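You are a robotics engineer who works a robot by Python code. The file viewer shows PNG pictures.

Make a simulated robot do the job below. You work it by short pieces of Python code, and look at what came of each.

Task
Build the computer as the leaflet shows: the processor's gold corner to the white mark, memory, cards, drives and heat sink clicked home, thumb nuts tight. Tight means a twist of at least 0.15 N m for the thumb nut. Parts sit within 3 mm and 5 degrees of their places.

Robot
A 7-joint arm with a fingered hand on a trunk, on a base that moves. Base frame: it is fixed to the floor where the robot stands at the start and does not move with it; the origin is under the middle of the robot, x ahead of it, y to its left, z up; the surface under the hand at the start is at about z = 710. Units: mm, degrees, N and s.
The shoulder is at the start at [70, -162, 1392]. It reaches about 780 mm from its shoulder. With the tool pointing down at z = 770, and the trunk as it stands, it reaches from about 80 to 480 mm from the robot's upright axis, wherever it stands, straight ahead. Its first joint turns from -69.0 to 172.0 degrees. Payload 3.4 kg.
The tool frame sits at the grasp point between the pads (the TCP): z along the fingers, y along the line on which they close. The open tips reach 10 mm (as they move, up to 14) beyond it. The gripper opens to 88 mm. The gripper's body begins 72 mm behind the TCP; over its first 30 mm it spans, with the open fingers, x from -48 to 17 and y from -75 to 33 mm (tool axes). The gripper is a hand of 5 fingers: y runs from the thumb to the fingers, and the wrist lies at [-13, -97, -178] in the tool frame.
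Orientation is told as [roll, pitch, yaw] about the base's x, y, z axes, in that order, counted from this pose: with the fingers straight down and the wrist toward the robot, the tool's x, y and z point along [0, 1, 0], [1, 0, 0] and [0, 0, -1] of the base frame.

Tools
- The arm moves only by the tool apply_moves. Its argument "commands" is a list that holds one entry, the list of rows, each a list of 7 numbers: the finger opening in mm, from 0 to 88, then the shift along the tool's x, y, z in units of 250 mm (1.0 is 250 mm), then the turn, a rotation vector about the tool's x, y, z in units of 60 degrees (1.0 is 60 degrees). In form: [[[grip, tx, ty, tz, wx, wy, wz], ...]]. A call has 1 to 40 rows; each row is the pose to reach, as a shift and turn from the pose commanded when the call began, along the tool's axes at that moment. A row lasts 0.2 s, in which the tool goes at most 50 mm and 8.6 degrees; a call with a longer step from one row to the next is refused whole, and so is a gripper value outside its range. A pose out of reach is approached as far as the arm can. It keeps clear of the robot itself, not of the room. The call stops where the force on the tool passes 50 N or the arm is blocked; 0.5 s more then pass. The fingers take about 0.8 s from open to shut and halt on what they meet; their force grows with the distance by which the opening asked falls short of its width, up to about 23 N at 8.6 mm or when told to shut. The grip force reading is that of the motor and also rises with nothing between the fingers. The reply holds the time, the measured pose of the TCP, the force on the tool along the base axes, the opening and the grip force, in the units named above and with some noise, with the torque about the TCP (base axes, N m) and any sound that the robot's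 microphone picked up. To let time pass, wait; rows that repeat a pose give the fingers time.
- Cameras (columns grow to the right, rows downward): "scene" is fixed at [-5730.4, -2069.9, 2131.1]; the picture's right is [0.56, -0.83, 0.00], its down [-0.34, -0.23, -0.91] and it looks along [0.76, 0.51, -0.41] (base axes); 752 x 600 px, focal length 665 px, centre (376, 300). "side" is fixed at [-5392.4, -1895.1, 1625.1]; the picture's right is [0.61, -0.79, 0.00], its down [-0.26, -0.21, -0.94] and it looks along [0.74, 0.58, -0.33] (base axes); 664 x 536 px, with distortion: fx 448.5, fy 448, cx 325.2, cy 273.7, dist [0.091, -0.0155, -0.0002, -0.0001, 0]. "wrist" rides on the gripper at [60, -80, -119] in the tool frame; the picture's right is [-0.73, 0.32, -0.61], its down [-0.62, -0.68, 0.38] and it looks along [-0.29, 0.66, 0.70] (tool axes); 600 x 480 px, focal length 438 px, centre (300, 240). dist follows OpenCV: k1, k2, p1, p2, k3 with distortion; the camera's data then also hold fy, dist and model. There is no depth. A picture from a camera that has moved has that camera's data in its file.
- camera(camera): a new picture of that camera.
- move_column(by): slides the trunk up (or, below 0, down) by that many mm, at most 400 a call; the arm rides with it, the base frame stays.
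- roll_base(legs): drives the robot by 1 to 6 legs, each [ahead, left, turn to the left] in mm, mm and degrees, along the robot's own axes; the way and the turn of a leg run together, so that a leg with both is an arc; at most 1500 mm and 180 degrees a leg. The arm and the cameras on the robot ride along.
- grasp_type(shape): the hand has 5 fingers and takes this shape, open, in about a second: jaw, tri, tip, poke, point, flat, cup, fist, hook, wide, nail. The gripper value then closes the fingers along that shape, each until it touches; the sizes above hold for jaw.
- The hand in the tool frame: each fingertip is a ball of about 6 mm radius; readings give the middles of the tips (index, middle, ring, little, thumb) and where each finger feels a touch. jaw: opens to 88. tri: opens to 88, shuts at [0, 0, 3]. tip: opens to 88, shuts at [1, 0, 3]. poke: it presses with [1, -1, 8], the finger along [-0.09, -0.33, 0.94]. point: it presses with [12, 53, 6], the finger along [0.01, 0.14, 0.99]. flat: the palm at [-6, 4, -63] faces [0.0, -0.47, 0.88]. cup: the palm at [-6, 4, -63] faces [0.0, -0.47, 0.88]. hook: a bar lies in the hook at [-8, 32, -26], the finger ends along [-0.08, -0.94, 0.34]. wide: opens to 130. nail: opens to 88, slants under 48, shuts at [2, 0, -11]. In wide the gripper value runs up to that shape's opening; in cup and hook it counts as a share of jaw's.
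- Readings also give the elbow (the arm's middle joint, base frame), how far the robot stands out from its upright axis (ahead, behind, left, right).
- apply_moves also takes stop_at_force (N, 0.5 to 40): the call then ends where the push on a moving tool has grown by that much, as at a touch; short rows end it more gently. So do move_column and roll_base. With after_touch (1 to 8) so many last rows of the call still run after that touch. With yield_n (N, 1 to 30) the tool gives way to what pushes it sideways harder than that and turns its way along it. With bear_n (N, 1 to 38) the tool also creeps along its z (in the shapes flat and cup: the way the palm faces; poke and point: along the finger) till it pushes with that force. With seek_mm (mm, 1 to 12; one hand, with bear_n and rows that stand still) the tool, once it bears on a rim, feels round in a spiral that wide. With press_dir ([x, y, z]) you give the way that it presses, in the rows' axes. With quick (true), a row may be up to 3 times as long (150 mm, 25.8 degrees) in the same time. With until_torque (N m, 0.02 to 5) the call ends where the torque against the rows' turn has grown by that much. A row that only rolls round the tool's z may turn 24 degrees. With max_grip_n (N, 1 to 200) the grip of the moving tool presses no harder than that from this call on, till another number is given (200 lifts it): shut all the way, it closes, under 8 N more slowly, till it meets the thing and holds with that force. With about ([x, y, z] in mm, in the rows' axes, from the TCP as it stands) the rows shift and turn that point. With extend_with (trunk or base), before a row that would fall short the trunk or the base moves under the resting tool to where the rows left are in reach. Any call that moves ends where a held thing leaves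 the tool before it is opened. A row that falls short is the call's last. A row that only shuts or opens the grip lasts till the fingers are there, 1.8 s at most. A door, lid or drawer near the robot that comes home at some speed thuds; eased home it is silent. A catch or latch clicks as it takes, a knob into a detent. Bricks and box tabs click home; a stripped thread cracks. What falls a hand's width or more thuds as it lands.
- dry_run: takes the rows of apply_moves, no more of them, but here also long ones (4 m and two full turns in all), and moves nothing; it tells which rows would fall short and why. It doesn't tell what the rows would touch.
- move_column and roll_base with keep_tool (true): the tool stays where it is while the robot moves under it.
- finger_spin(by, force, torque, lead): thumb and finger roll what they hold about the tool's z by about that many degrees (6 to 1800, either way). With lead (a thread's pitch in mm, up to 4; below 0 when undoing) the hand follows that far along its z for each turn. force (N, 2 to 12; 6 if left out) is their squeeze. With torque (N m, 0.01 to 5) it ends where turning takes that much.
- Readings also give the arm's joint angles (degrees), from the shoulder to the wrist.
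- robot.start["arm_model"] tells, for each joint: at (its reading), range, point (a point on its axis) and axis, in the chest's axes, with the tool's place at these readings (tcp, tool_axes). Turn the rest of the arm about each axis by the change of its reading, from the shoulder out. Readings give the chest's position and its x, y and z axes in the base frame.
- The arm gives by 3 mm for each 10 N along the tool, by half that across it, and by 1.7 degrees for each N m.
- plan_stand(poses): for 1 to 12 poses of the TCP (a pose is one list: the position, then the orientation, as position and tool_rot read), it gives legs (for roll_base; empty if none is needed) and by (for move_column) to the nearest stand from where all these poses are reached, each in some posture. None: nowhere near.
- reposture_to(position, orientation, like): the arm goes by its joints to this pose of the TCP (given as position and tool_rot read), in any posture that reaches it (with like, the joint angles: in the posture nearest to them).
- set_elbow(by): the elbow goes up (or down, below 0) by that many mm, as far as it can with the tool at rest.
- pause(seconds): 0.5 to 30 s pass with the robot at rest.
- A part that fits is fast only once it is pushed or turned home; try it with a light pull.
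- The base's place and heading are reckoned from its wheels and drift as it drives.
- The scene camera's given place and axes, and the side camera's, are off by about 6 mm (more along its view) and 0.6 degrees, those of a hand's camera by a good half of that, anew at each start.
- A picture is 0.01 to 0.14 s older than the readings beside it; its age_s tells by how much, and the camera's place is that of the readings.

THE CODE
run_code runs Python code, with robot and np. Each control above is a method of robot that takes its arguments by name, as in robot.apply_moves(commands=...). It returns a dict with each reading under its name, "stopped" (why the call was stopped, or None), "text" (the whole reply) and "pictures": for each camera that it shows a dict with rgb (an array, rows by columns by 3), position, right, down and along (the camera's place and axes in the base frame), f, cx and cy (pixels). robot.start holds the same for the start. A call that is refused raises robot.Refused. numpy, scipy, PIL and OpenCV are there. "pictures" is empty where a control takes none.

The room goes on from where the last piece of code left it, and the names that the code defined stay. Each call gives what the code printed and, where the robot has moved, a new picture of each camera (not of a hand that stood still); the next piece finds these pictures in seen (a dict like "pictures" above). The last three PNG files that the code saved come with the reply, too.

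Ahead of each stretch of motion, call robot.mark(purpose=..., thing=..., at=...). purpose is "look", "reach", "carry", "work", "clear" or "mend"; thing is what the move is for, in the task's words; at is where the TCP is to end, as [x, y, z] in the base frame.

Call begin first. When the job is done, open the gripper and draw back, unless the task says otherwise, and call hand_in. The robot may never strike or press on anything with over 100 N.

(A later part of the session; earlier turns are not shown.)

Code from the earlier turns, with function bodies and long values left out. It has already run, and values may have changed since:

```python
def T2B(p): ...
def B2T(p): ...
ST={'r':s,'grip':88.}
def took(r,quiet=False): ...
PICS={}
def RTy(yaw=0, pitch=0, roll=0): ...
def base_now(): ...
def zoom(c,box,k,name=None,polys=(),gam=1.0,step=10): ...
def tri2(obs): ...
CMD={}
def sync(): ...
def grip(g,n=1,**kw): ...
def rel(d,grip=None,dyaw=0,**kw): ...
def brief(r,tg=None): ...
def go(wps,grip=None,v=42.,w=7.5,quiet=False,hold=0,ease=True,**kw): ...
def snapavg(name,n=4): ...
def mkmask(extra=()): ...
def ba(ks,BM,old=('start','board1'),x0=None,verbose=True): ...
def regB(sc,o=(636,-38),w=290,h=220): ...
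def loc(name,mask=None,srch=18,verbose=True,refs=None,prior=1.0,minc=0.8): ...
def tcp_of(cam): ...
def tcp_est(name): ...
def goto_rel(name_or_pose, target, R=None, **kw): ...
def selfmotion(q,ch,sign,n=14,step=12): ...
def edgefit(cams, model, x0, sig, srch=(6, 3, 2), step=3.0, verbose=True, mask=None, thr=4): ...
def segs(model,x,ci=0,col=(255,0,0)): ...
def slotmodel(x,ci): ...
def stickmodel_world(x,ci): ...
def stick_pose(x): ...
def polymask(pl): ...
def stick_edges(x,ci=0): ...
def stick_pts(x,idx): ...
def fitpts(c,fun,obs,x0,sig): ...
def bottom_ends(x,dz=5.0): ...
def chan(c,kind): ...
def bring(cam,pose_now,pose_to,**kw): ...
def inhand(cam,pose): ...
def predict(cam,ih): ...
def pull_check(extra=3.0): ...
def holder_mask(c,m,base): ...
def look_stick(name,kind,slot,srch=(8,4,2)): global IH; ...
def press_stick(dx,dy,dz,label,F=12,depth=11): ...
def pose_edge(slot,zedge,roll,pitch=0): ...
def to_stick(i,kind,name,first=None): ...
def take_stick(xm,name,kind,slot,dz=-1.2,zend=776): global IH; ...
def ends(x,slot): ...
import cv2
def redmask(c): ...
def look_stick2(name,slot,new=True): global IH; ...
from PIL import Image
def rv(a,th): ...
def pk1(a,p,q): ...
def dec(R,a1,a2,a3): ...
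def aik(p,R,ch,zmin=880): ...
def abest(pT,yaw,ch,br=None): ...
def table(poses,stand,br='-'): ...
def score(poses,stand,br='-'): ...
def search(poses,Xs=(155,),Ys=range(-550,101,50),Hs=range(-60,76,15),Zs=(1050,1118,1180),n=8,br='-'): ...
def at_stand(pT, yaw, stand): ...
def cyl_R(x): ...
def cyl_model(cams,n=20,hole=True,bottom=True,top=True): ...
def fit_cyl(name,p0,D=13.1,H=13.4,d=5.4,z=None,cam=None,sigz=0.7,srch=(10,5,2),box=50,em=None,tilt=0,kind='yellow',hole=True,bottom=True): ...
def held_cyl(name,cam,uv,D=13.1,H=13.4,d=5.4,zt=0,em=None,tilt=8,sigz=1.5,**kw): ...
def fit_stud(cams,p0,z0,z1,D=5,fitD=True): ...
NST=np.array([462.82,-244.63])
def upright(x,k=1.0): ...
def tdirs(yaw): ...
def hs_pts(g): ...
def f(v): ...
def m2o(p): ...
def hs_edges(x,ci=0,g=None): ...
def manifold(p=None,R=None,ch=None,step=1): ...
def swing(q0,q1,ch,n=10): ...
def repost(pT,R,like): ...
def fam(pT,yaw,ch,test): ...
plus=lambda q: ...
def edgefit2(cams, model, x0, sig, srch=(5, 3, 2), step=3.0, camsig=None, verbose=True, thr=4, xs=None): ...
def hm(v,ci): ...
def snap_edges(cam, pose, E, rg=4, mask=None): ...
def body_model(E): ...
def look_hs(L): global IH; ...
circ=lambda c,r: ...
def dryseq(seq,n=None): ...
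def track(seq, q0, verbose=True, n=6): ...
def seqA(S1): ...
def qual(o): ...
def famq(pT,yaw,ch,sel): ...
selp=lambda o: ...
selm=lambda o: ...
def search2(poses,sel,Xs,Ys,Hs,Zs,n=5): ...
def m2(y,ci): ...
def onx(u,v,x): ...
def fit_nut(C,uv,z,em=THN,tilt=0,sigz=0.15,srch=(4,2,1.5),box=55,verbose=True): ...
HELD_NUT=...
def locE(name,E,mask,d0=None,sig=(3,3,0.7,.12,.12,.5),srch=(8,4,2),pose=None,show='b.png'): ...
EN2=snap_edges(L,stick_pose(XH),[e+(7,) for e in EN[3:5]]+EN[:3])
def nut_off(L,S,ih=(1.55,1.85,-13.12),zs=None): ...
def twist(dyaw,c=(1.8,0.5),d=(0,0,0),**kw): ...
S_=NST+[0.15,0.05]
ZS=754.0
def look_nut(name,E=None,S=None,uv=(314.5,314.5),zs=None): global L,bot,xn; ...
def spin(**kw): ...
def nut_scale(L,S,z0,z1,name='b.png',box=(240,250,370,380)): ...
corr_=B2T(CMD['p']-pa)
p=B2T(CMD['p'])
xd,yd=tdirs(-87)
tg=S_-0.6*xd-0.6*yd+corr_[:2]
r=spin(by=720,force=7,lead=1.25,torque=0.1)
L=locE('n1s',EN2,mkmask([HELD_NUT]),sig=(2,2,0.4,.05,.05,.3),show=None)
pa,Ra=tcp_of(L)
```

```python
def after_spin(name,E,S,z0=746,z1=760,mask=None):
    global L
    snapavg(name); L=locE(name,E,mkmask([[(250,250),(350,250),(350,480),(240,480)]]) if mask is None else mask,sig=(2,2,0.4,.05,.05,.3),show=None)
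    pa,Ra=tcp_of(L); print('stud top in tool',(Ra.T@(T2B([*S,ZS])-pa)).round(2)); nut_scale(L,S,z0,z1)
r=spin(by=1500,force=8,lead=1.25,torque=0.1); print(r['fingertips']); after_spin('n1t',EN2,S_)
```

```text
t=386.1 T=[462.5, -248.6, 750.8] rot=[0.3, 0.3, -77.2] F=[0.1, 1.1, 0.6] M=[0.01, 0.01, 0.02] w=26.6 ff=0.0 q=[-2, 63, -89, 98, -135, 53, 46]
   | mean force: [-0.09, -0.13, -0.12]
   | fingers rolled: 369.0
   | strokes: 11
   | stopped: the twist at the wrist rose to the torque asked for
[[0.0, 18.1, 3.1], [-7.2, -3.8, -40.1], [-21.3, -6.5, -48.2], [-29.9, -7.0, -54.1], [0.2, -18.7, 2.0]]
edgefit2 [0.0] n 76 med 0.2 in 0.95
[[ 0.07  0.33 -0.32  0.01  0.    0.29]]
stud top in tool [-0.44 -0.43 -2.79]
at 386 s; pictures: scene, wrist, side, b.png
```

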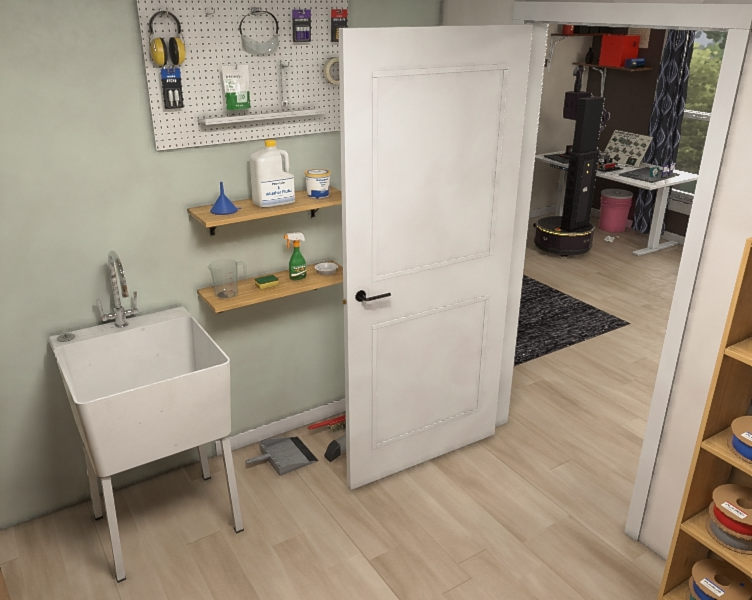

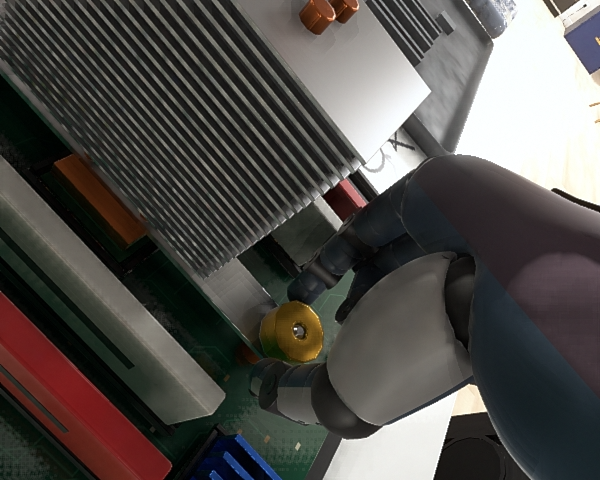

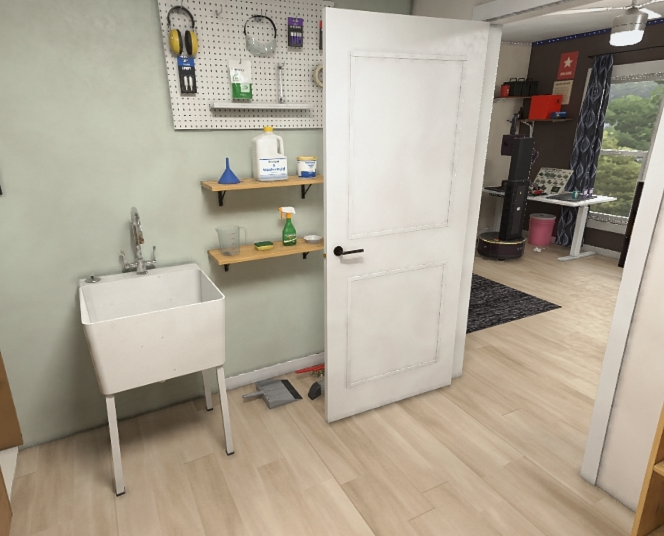

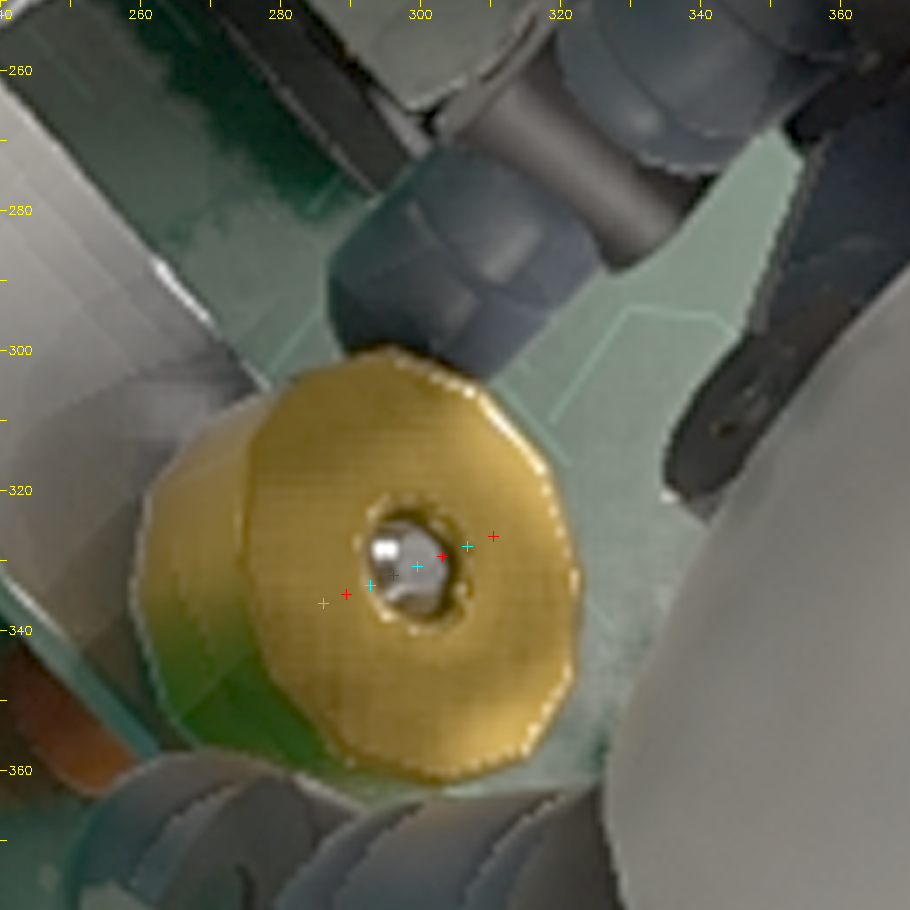

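```python
r=grip(0,n=2,max_grip_n=18); print(r['fingertips'])
snapavg('n1u')
r=twist(-28,c=(0,-0.5),w=3,until_torque=0.24); print(r['fingertips'])
r=robot.pause(seconds=0.5); took(r,True); brief(r)
snapavg('n1v')
Image.fromarray(np.hstack([zoom(PICS[n],(240,250,370,390),5,gam=0.6) for n in('n1u','n1v')])).save('a.png')
```

```text
t=387.6 T=[462.9, -248.7, 750.8] rot=[0.3, 0.1, -77.1] F=[2.2, 0.4, -0.1] M=[-0.01, 0.03, 0.0] w=18.0 ff=8.0 q=[-2, 63, -89, 98, -135, 53, 46]
   | mean force: [0.44, -0.43, -0.03]
   | touch: [[-1.3, 9.6, 3.0], -, -, -, [-0.4, -12.0, 2.3]]
[[0.8, 13.1, 2.8], [-7.3, -2.8, -47.7], [-20.7, -6.6, -50.7], [-29.9, -7.2, -57.1], [0.0, -15.7, 2.3]]
t=390.1 T=[462.5, -249.4, 750.1] rot=[0.3, 0.2, -105.0] F=[-0.1, -2.3, 0.2] M=[0.01, -0.03, 0.12] w=16.8 ff=18.0 q=[-5, 66, -84, 93, -111, 39, 44] err=[0.2, -0.8, -0.7]
   | touch: [[-0.3, 9.8, 2.6], -, -, -, [-2.0, -10.8, 2.4]]
[[0.8, 11.7, 3.1], [-7.0, -1.5, -48.9], [-21.0, -4.5, -55.5], [-30.4, -5.6, -59.1], [-3.8, -14.4, 2.1]]
t=390.7 T=[461.8, -248.6, 750.1] rot=[0.3, 0.2, -105.0] F=[-2.6, -1.7, 0.9] M=[-0.06, 0.01, 0.03] w=16.8 ff=17.7 q=[-5, 66, -84, 93, -110, 39, 44]
   | mean force: [-1.91, -0.99, 0.97]
   | touch: [[2.1, 9.6, 3.3], -, -, -, [-2.2, -10.6, 0.7]]
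at 391 s; pictures: scene, wrist, side, a.png
```

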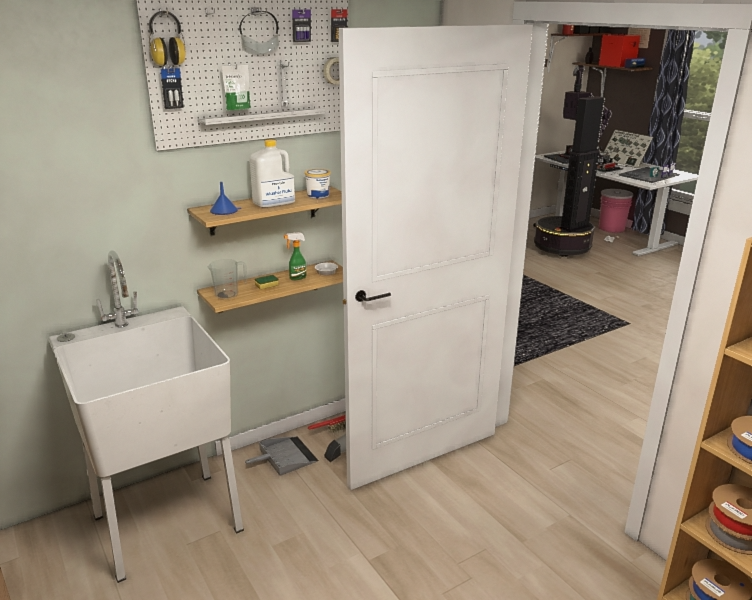

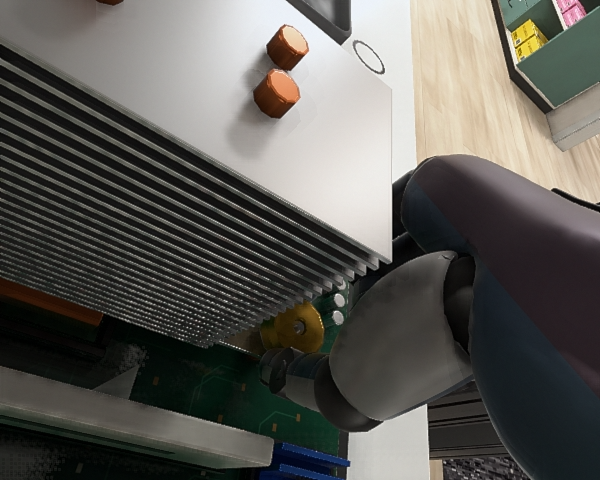

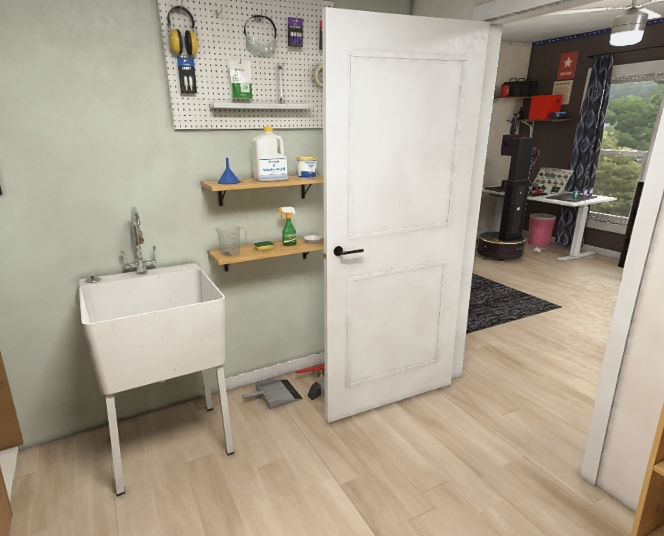

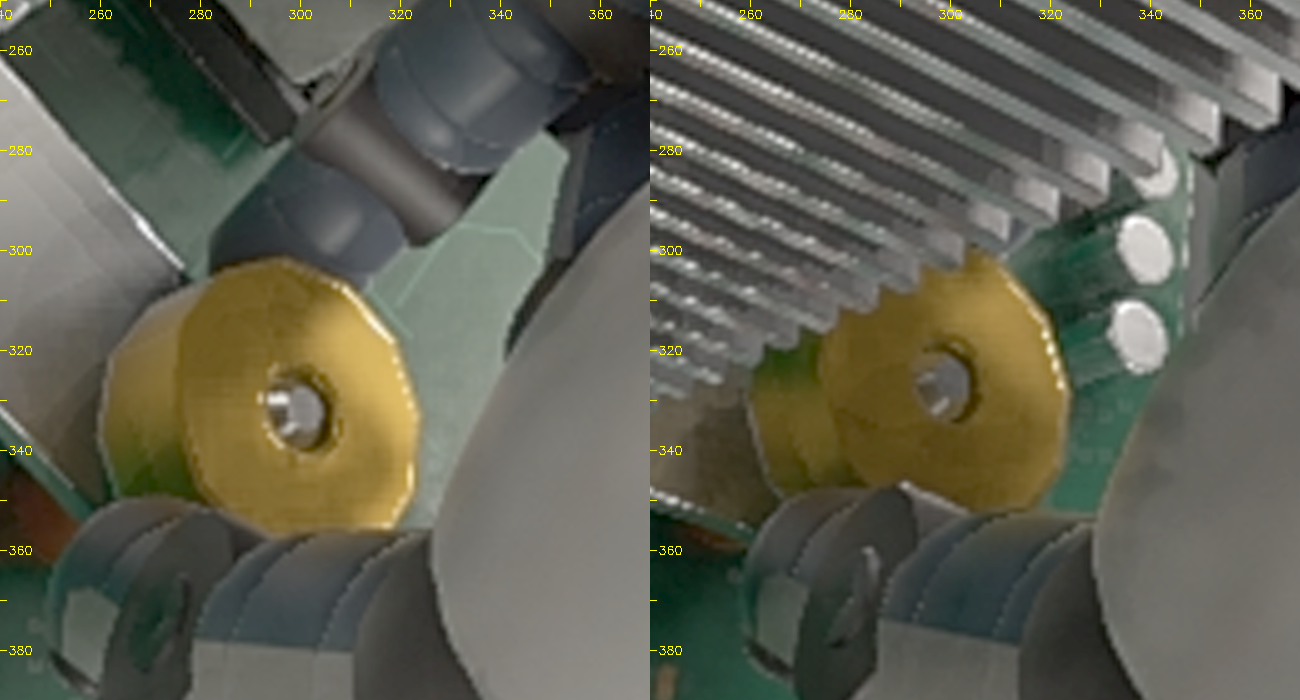

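```python
grip(27,max_grip_n=200)
r=twist(21,c=(0,-0.5),d=(0,0,0.3),w=7,hold=1)
r=spin(by=180,force=12,lead=1.25,torque=0.22); print(r['text']); after_spin('n1w',EN2,S_)
```

```text
t=392.0 T=[461.7, -248.6, 749.9] rot=[0.3, 0.2, -105.1] F=[0.4, 0.2, 0.1] M=[0.01, 0.0, -0.01] w=27.4 ff=0.0 q=[-5, 66, -84, 93, -110, 39, 44]
   | mean force: [-0.81, 0.05, 0.36]
t=393.2 T=[462.0, -249.2, 749.8] rot=[0.1, 0.3, -84.3] F=[0.2, 0.5, 0.8] M=[-0.0, 0.01, 0.01] w=27.7 ff=0.0 q=[-3, 63, -87, 97, -129, 50, 46] err=[-0.4, -0.6, -1.3]
t=412.1 T=[461.4, -248.4, 751.9] rot=[0.2, 0.2, -84.4] F=[0.4, -0.2, 0.8] M=[0.01, 0.01, -0.02] w=25.4 ff=0.1 q=[-3, 64, -87, 97, -129, 50, 46]
   | mean force: [-0.41, 0.07, 0.05]
   | fingers rolled: 180.0
   | strokes: 8
time_s: 412.1
position: [324.3, -411.6, 751.9]
tool_rot: [0.2, 0.2, -107.9]
wrist_force: [0.3, -0.3, 0.8]
mean force: [-0.41, 0.07, 0.05]
wrist_torque: [0.01, 0.01, -0.02]
width: 25.4
finger_force: 0.1
shape: tip
fingertips: [[6.2, 18.1, 3.0], [-6.6, -2.6, -42.5], [-20.7, -6.0, -49.1], [-30.0, -6.2, -55.1], [-5.8, -17.7, 1.9]]
joint angles: [-3.2, 63.5, -86.6, 96.8, -129.1, 50.0, 45.9]
elbow: [452.8, -360.0, 1163.9]
trunk travel left (down, up): [-813.0, 127.0]
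robot x, y, heading: [29.0, -261.9, 69.1]
stands out: [261.0, 261.0, 261.0, 492.0]
chest position: [30.6, -267.8, 1326.1]
chest axes: [[0.3562, 0.9344, 0.0007], [-0.9344, 0.3562, 0.0021], [0.0017, -0.0014, 1.0]]
fingers rolled: 180.0
strokes: 8
edgefit2 [0.0] n 79 med 0.01 in 0.95
[[-0.03 -0.13 -0.14  0.   -0.    0.18]]
stud top in tool [-0.12  0.39 -2.75]
at 412 s; pictures: scene, wrist, side, b.png
```

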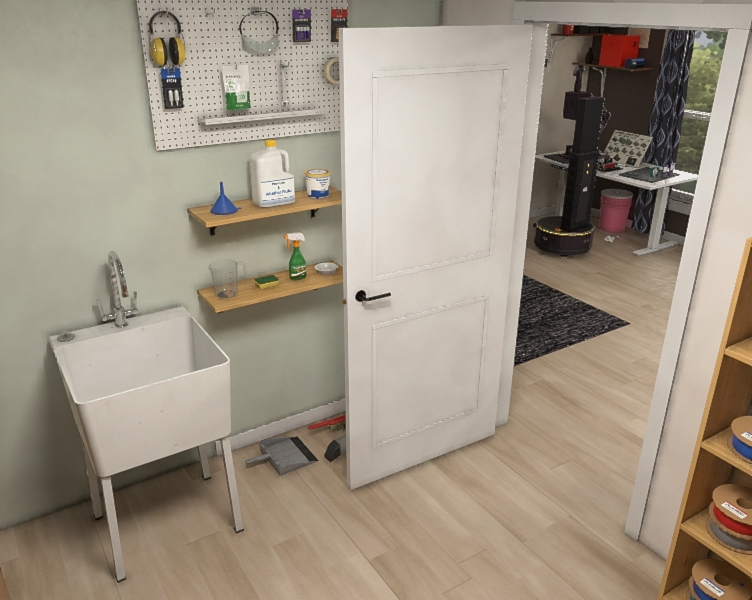

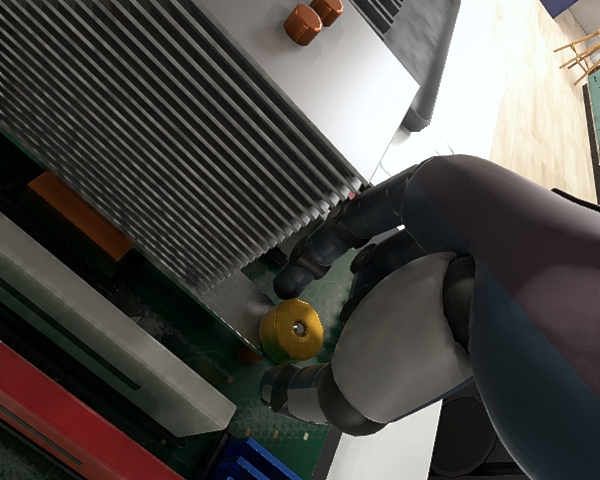

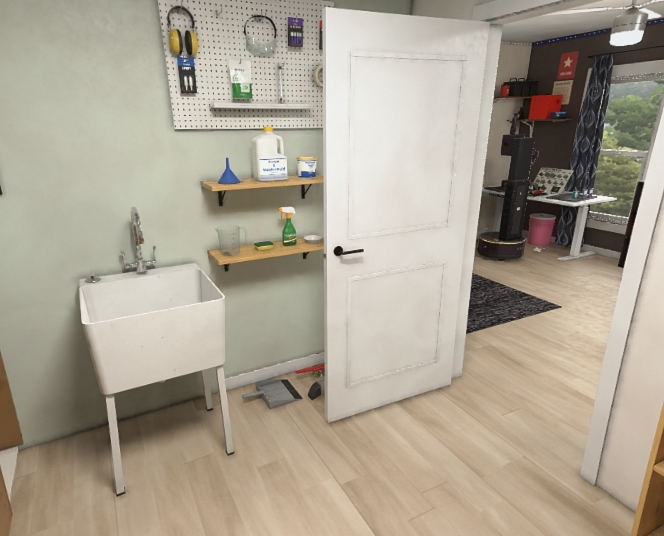

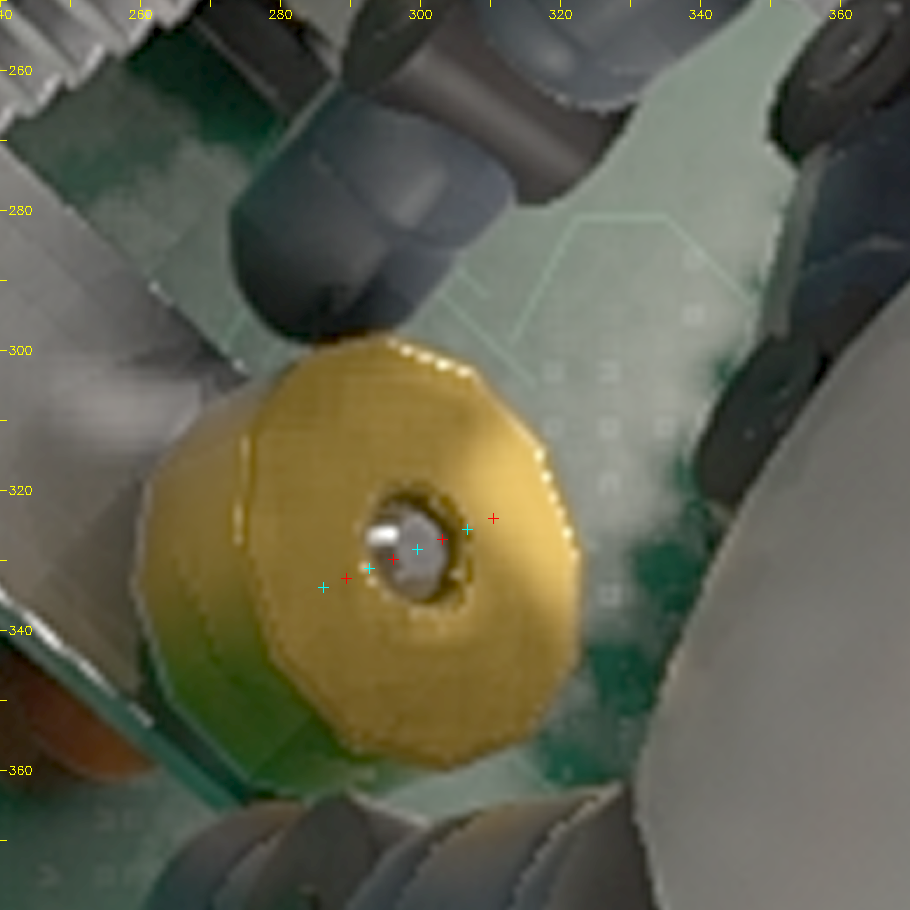

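```python
def nut_phase(L,S,z,mask=None,show=None):
    # gradient score of a 12-gon against phase
    im=cv2.GaussianBlur((255*(L['rgb']/255.)**0.6).astype(np.float32),(0,0),0.6); L['emask']=mask
    def m(x,ci=0):
        A=np.radians(x[3]+np.arange(13)*30); P=[np.array([x[0]+x[4]*np.cos(a),x[1]+x[4]*np.sin(a),x[2]]) for a in A]
        return [(T2B(P[i]*0.94+P[i+1]*0.06),T2B(P[i]*0.06+P[i+1]*0.94)) for i in range(12)]
    res=[]
    for ph0 in (0,10,20):
        x=edgefit2([L],m,[*S,z,ph0,11.45],[1,1,0.1,30,0.3],srch=(3,2,1.5,1.5),step=1.5,verbose=False); res.append(x)
    print([round(x[3]%30,1) for x in res],res[0].round(2))
    return res[0],m
for n in('n1u','n1v'): locE(n,EN2,mkmask([[(250,250),(350,250),(350,480),(240,480)]]),sig=(2,2,0.4,.05,.05,.3),show=None)
ims=[]
for n,pl in(('n1s',[(240,366),(340,366),(340,480),(240,480)]),('n1t',[(240,358),(340,362),(340,480),(240,480)]),('n1u',[(240,345),(285,348),(300,354),(340,354),(340,480),(240,480)]),('n1v',[(240,250),(330,250),(315,300),(278,318),(278,343),(330,350),(330,480),(240,480)]),('n1w',[(240,362),(340,362),(340,480),(240,480)])):
    Lk=PICS[n]['loc']; x,m=nut_phase(Lk,S_,754.7 if n=='n1s' else 753.5,polymask(pl)); ims.append(zoom(Lk,(265,290,330,370),4,gam=0.6,polys=segs(m,x,col=(0,255,255))))
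Image.fromarray(np.hstack(ims)).save('a.png')
```

```text
edgefit2 [0.0] n 77 med 0.03 in 0.96
[[ 0.17  0.37 -0.33  0.01  0.    0.3 ]]
edgefit2 [0.0] n 82 med 0.24 in 0.95
[[1.43 0.61 0.4  0.   0.   0.09]]
[np.float64(11.1), np.float64(10.7), np.float64(11.4)] [ 462.81 -244.46  754.7    11.07   11.04]
[np.float64(24.6), np.float64(16.8), np.float64(17.3)] [ 463.06 -245.02  753.5    -5.37   11.09]
[np.float64(15.8), np.float64(14.5), np.float64(15.0)] [ 463.14 -244.89  753.5   -14.17   11.07]
[np.float64(15.5), np.float64(15.3), np.float64(16.0)] [ 463.21 -244.68  753.5   -14.5    11.39]
[np.float64(9.3), np.float64(9.5), np.float64(9.4)] [ 462.97 -244.85  753.5     9.32   11.12]
at 412 s; pictures: a.png
```

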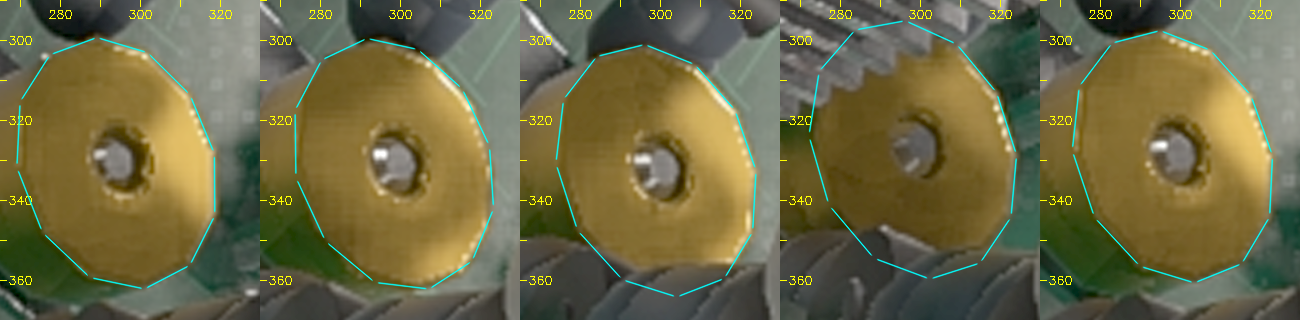

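```python
r=spin(by=400,force=7,lead=0.6,torque=0.22); after_spin('n1x',EN2,S_)
x,m=nut_phase(L,S_,753.5,polymask([(240,360),(340,360),(340,480),(240,480)]))
```

```text
t=446.9 T=[461.2, -247.7, 749.9] rot=[0.2, 0.2, -84.4] F=[0.1, 0.3, 0.2] M=[-0.0, -0.02, -0.02] w=23.2 ff=0.1 q=[-3, 63, -87, 96, -129, 50, 46]
   | mean force: [0.83, 1.13, -0.02]
   | fingers rolled: 403.0
   | strokes: 16
edgefit2 [0.0] n 78 med 0.25 in 0.95
[[ 0.43  0.03 -0.11  0.01  0.    0.37]]
stud top in tool [-0.15  0.34 -3.76]
[np.float64(4.8), np.float64(4.9), np.float64(7.4)] [ 462.9  -244.87  753.5     4.81   11.12]
at 447 s; pictures: scene, wrist, side, b.png
```

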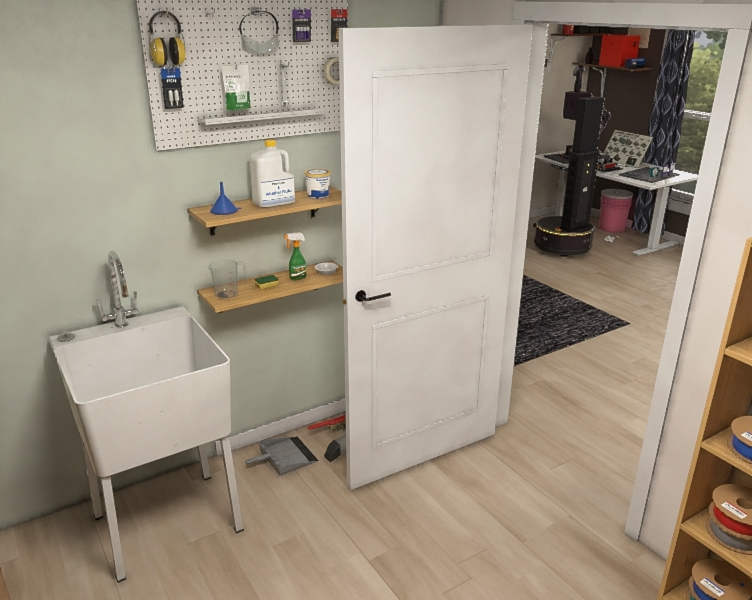

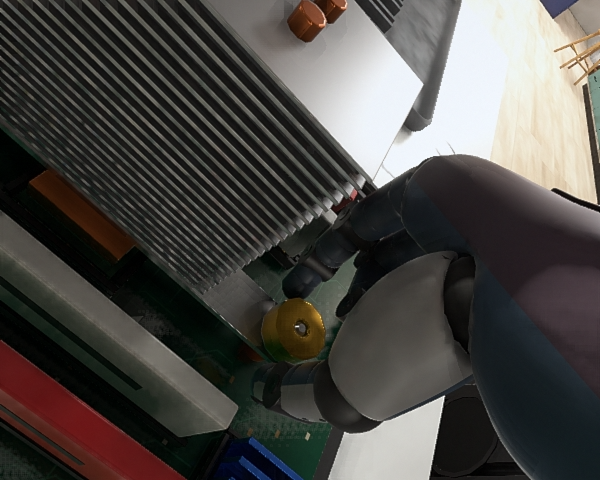

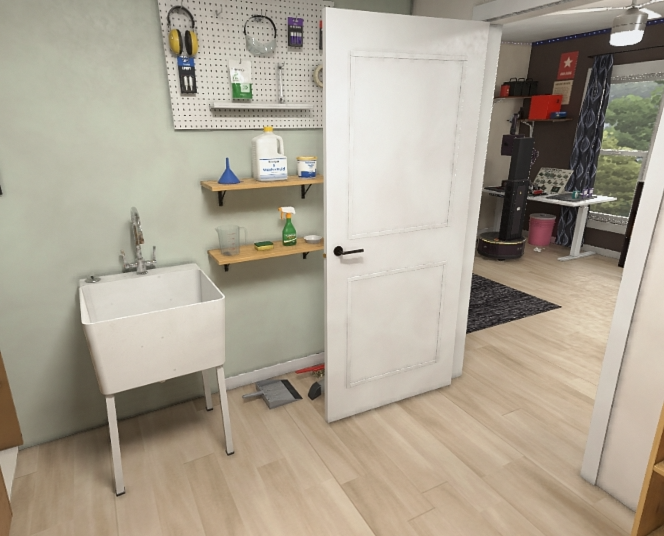

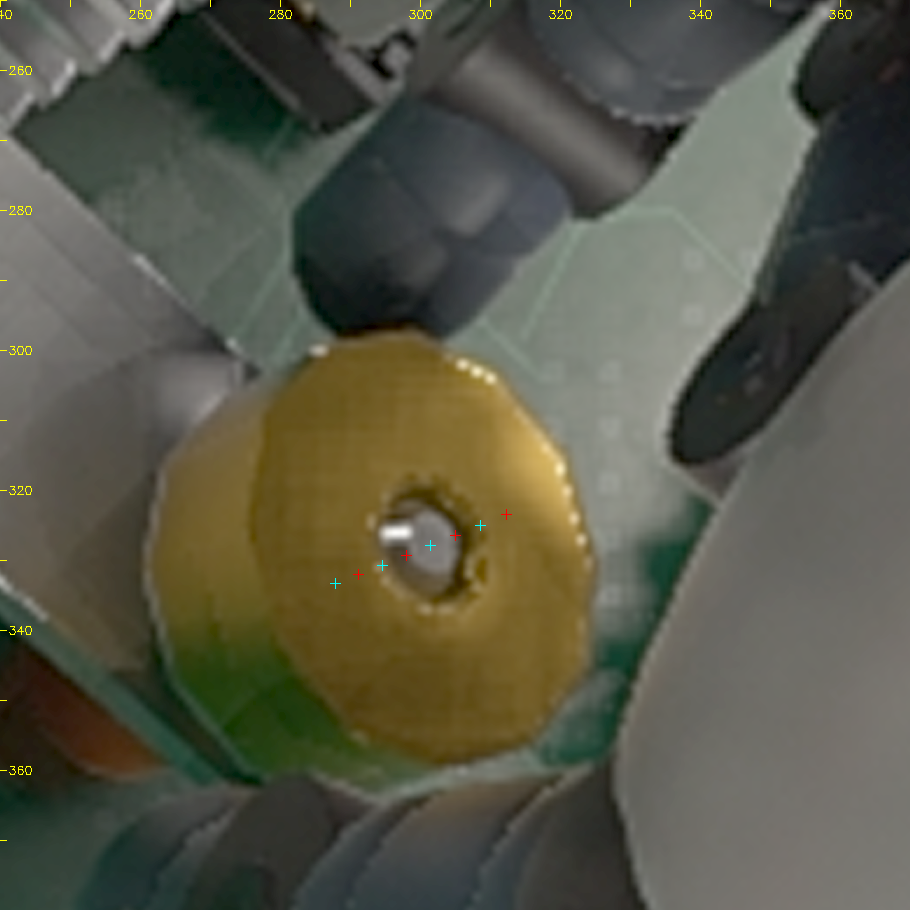

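```python
r=twist(15,c=(0,0),d=(-0.3,-0.4,0.3),grip=27,w=7,quiet=True)
r=grip(0,n=6,max_grip_n=200); print(r['fingertips'])
r=twist(-44,c=(0,0),w=8,until_torque=0.2,ease=False); print(r['fingertips'])
snapavg('n1y'); L=locE('n1y',EN2,mkmask([[(250,250),(350,250),(350,480),(240,480)]]),sig=(2,2,0.4,.05,.05,.3),show=None); nut_scale(L,S_,746,760)
```

```text
t=450.3 T=[460.1, -249.2, 750.8] rot=[0.2, -0.1, -69.2] F=[-0.1, -0.8, 0.7] M=[-0.06, 0.02, 0.02] w=13.6 ff=23.7 q=[-2, 61, -89, 99, -140, 58, 44]
   | mean force: [-0.16, -0.58, -0.02]
   | touch: [[1.3, 8.7, 3.0], -, -, -, [-0.3, -10.8, 2.0]]
[[0.7, 12.2, 3.2], [-6.2, -1.8, -48.1], [-21.1, -5.9, -52.7], [-29.6, -5.7, -58.6], [0.1, -15.0, 1.5]]
t=452.1 T=[462.0, -250.1, 750.0] rot=[0.5, 0.1, -105.8] F=[1.1, -1.8, -0.6] M=[-0.04, -0.03, 0.25] w=11.9 ff=22.8 q=[-7, 66, -82, 92, -110, 39, 44] err=[0.0, 0.0, 0.0]
   | touch: [[0.6, 9.1, 2.8], -, -, -, [-7.3, -12.2, 1.6]]
   | stopped in row 6: the torque grew by the amount asked; the commanded pose is now the measured one
[[1.3, 9.9, 3.0], [-7.5, -2.0, -49.0], [-20.9, -4.1, -55.3], [-31.7, -4.2, -59.8], [-9.4, -15.0, 0.9]]
edgefit2 [0.0] n 83 med 0.29 in 0.87
[[1.05 0.06 0.22 0.   0.01 0.25]]
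at 452 s; pictures: scene, wrist, side, b.png
```

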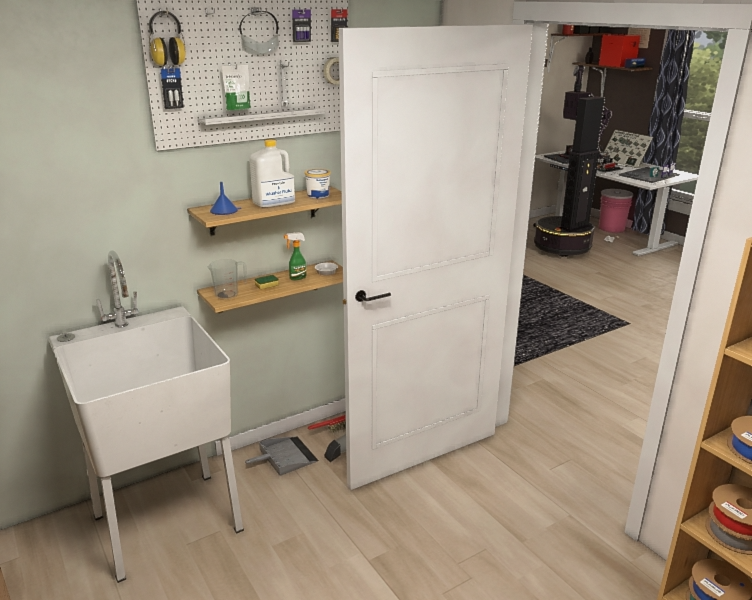

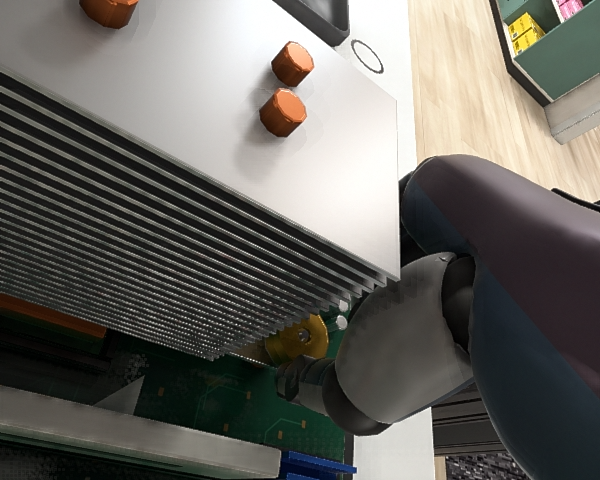

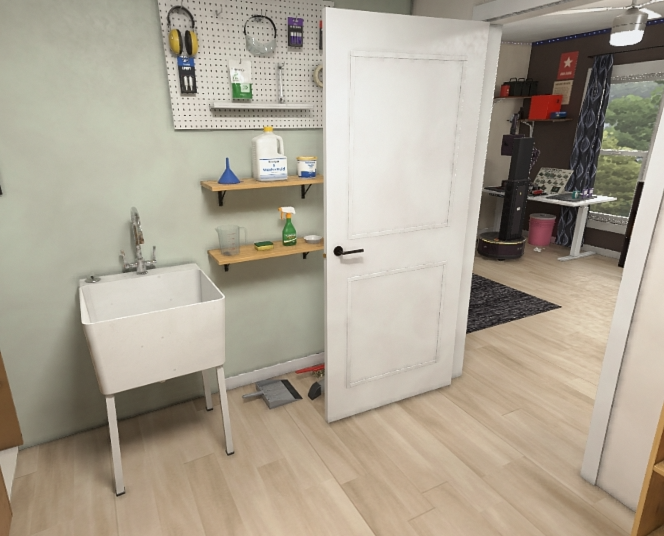

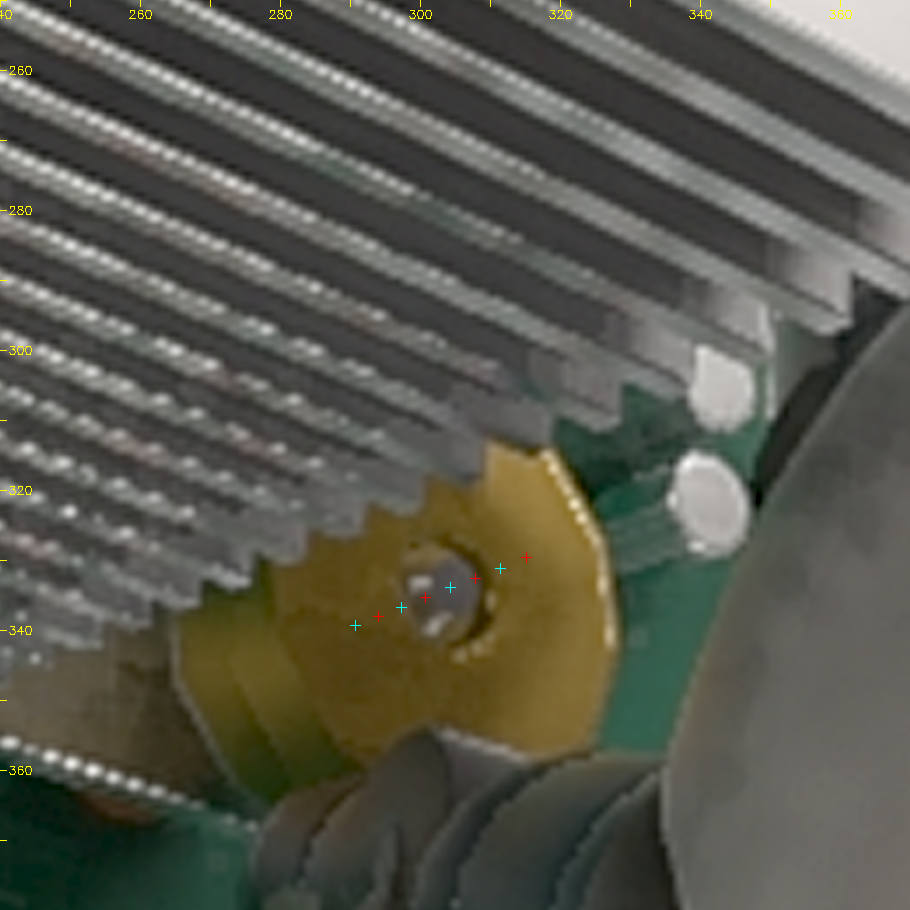

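```python
robot.mark(purpose='clear',thing='thumb nut',at=(CMD['p']+[0,0,60]).tolist())
grip(30)
p=B2T(CMD['p'])
go([(T2B(p+[0,0,18]),RTy(-100)),(T2B(p+[-12,0,60]),RTy(-92))],v=25,hold=1)
snapavg('n1z'); zoom(PICS['n1z'],(100,240,260,400),6,'a.png',gam=0.6)
PF=[([616,-244,737],112),([616,-244,748],68),([616,-244,870],105),([435,249,712],70)]
o=search2(PF,selm,(110,150),range(-200,51,50),(0,15,30,45,60),(1180,1230,1280,1326),n=6); print(); o=search2(PF,selp,(110,150),range(-200,51,50),(0,15,30,45,60),(1180,1230,1280,1326),n=4)
```

```text
t=453.4 T=[461.7, -249.9, 751.9] rot=[0.4, 0.3, -106.1] F=[-0.4, -0.6, 0.4] M=[0.01, 0.0, 0.01] w=32.7 ff=0.0 q=[-7, 66, -82, 92, -110, 39, 44]
   | mean force: [0.49, -1.27, -0.41]
t=454.6 T=[451.0, -248.6, 811.5] rot=[-0.1, 0.1, -92.3] F=[0.4, -0.8, -1.0] M=[0.06, 0.01, -0.01] w=32.7 ff=0.1 q=[-7, 74, -83, 112, -128, 50, 54] err=[1.0, 1.5, 1.5]
(21, (150, -50, 15, 1180), [[59, 59, -100, 69, 134, -57, -114, 24, 1083], [6, 62, -29, 90, 92, -45, -57, 36, 1026], [91, 73, -119, 91, 133, -57, -94, 24, 1170], [40, -2, -91, 80, 18, -52, 39, 21, 943]])
(19, (150, -50, 15, 1230), [[50, 52, -94, 55, 135, -58, -121, 23, 1093], [12, 59, -42, 80, 100, -38, -67, 43, 1063], [82, 69, -118, 86, 136, -52, -101, 28, 1199], [35, -4, -90, 67, 15, -43, 36, 19, 979]])
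(19, (150, -50, 30, 1280), [[26, 57, -75, 44, 143, -58, -134, 21, 1114], [-16, 55, -14, 71, 111, -36, -85, 45, 1096], [-16, 73, -11, 83, 117, -61, -100, 20, 1179], [33, 6, -89, 65, 6, -36, 52, 29, 1021]])
(19, (150, 0, 15, 1180), [[63, 61, -110, 61, 144, -60, -125, 20, 1094], [2, 64, -25, 84, 103, -47, -69, 34, 1038], [96, 76, -126, 85, 137, -62, -103, 19, 1175], [49, 6, -105, 92, 17, -51, 56, 29, 973]])
(18, (110, -50, 15, 1180), [[66, 51, -111, 53, 146, -62, -122, 18, 1082], [26, 63, -50, 80, 104, -42, -63, 39, 1043], [89, 66, -117, 79, 137, -62, -99, 19, 1166], [45, -1, -92, 75, 25, -46, 37, 22, 962]])
(18, (150, -100, 30, 1230), [[26, 66, -69, 69, 130, -51, -115, 30, 1100], [-21, 55, -5, 89, 88, -39, -58, 42, 1052], [-17, 73, -2, 96, 109, -63, -83, 18, 1134], [41, 1, -92, 66, 14, -43, 52, 24, 996]])
at 455 s; pictures: scene, wrist, side, a.png
```

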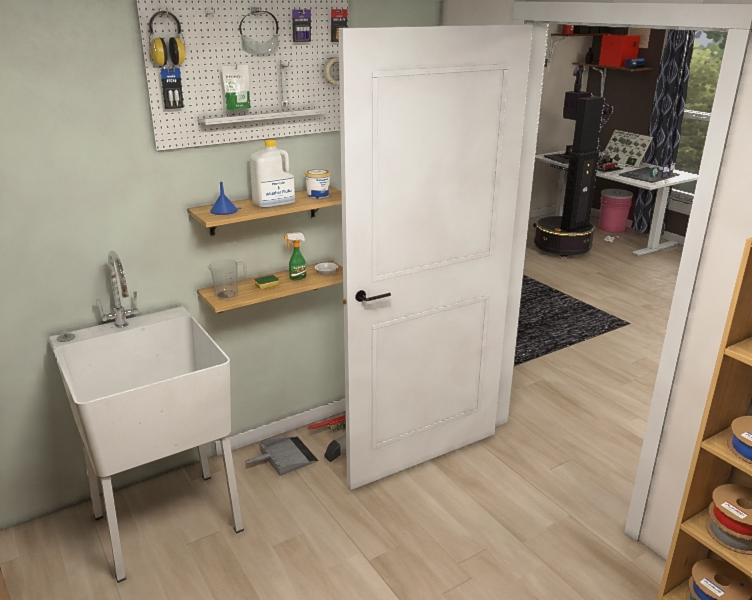

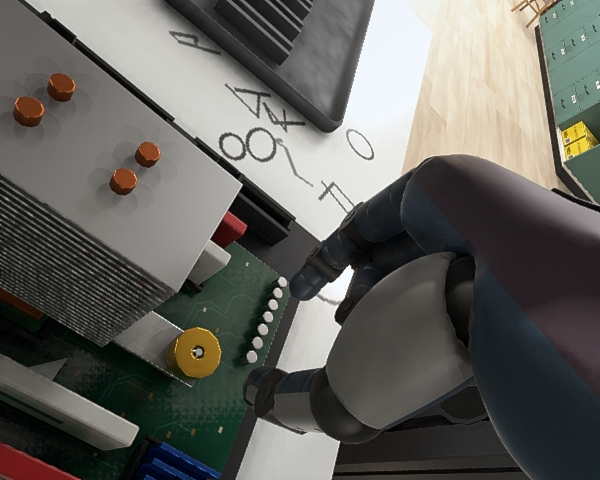

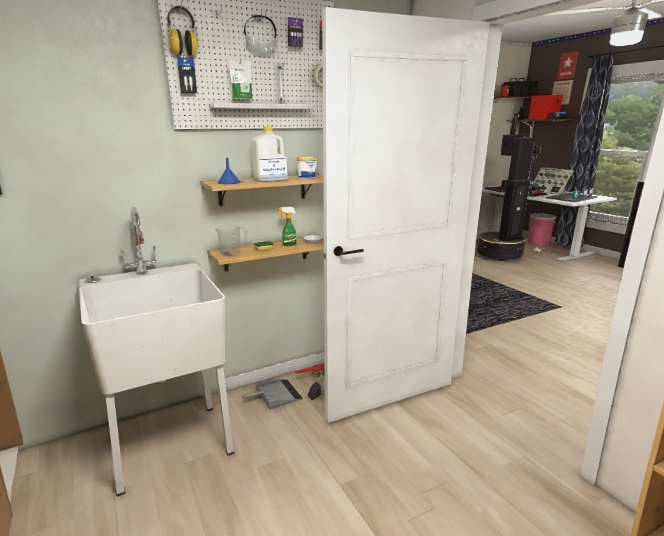

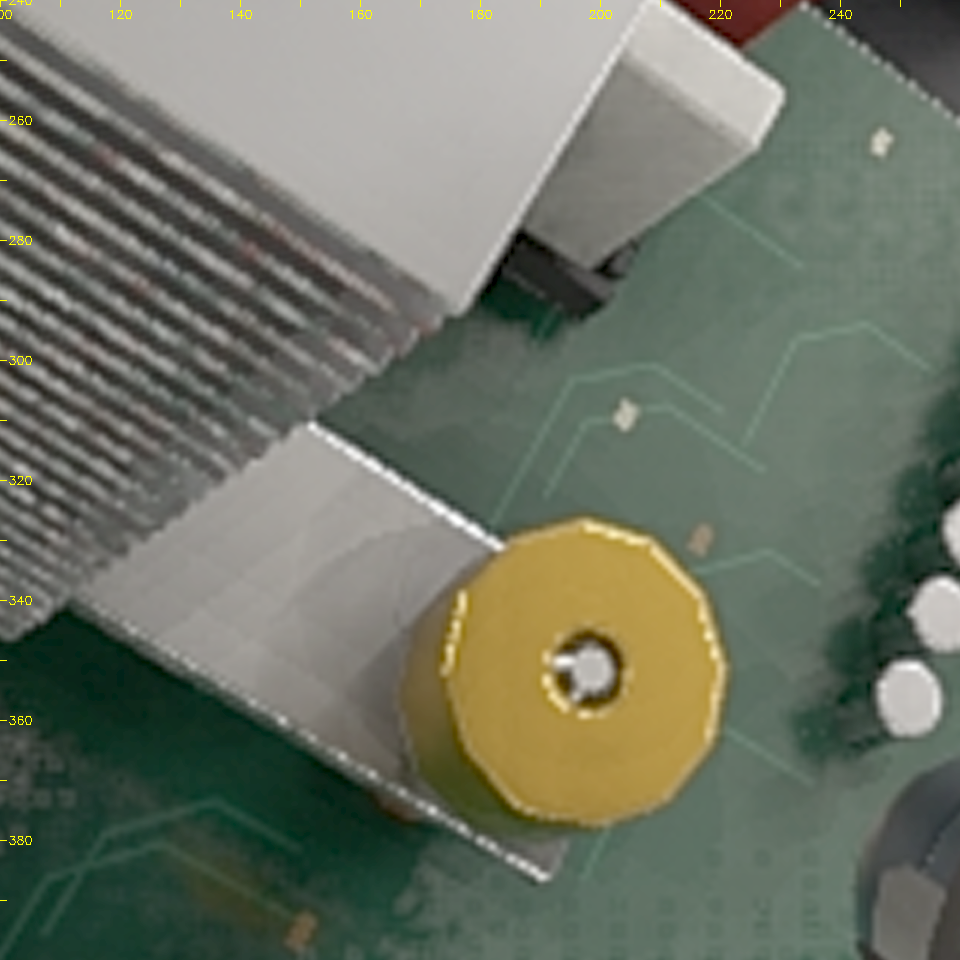

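```python
S2=(150,-65,22,1225); now=(*base_now(),1326)
pN,yN3=at_stand([435,249,880],70,S2[:3]); print(pN,yN3)
pre=[(now,[420,-150,880],240),(now,[330,60,930],190),(now,[120,190,970],155),(S2,[435,249,870],70)]
post=[(S2,[435,249,724],70),(S2,[435,249,800],70),(S2,[540,-50,875],85),(S2,[616,-244,875],105),(S2,[616,-244,748],112),(S2,[616,-244,748],68),(S2,[616,-244,875],90)]
track([(now,[451,-248,811],268)]+pre+post,ST['r']['joint angles']); r=dryseq(pre+post)
```

```text
[-70.49258963 144.50093743 880.        ] 140.5690742199348
jump [  23.   19.  -40.  113. -141.   78.  170.] [ 101.    9. -145.  112.    6.  -27.  108.    2. 1259.]
jump [ 101.   58. -146.  121.   55.  -11.   15.] [  82.   70. -119.  119.   86.  -25.  -27.   25. 1194.]
[16, 85, -88, 122, -98, 47, 60, 22, 1274]
[88, 70, -140, 116, -63, 26, 94, 7, 1301]
[26, 27, -43, 112, -133, 73, 169, 3, 1081]
[91, -9, -129, 101, 33, -45, 98, 14, 1215]
[66, -11, -134, 74, 18, -36, 95, 12, 1084]
[79, -9, -132, 90, 25, -43, 97, 14, 1149]
[96, 56, -140, 124, 38, -17, 35, 7, 1225]
[92, 78, -130, 92, 138, -49, -101, 17, 1212]
[53, 62, -102, 66, 143, -51, -121, 21, 1119]
[39, 72, -91, 85, 146, -16, -91, 18, 1132]
[33, 83, -63, 97, 122, -46, -79, 35, 1183]
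would fall short: row 4, 5, 6, 7 (row 4: joint 6, 7 at its end (1 is at the shoulder); short by 135.0 mm and 10.0 degrees; another posture of the arm reaches the last pose; with extend_with the robot looks for a place from which the rows are in reach)
at 455 s; pictures: scene, wrist, side
```

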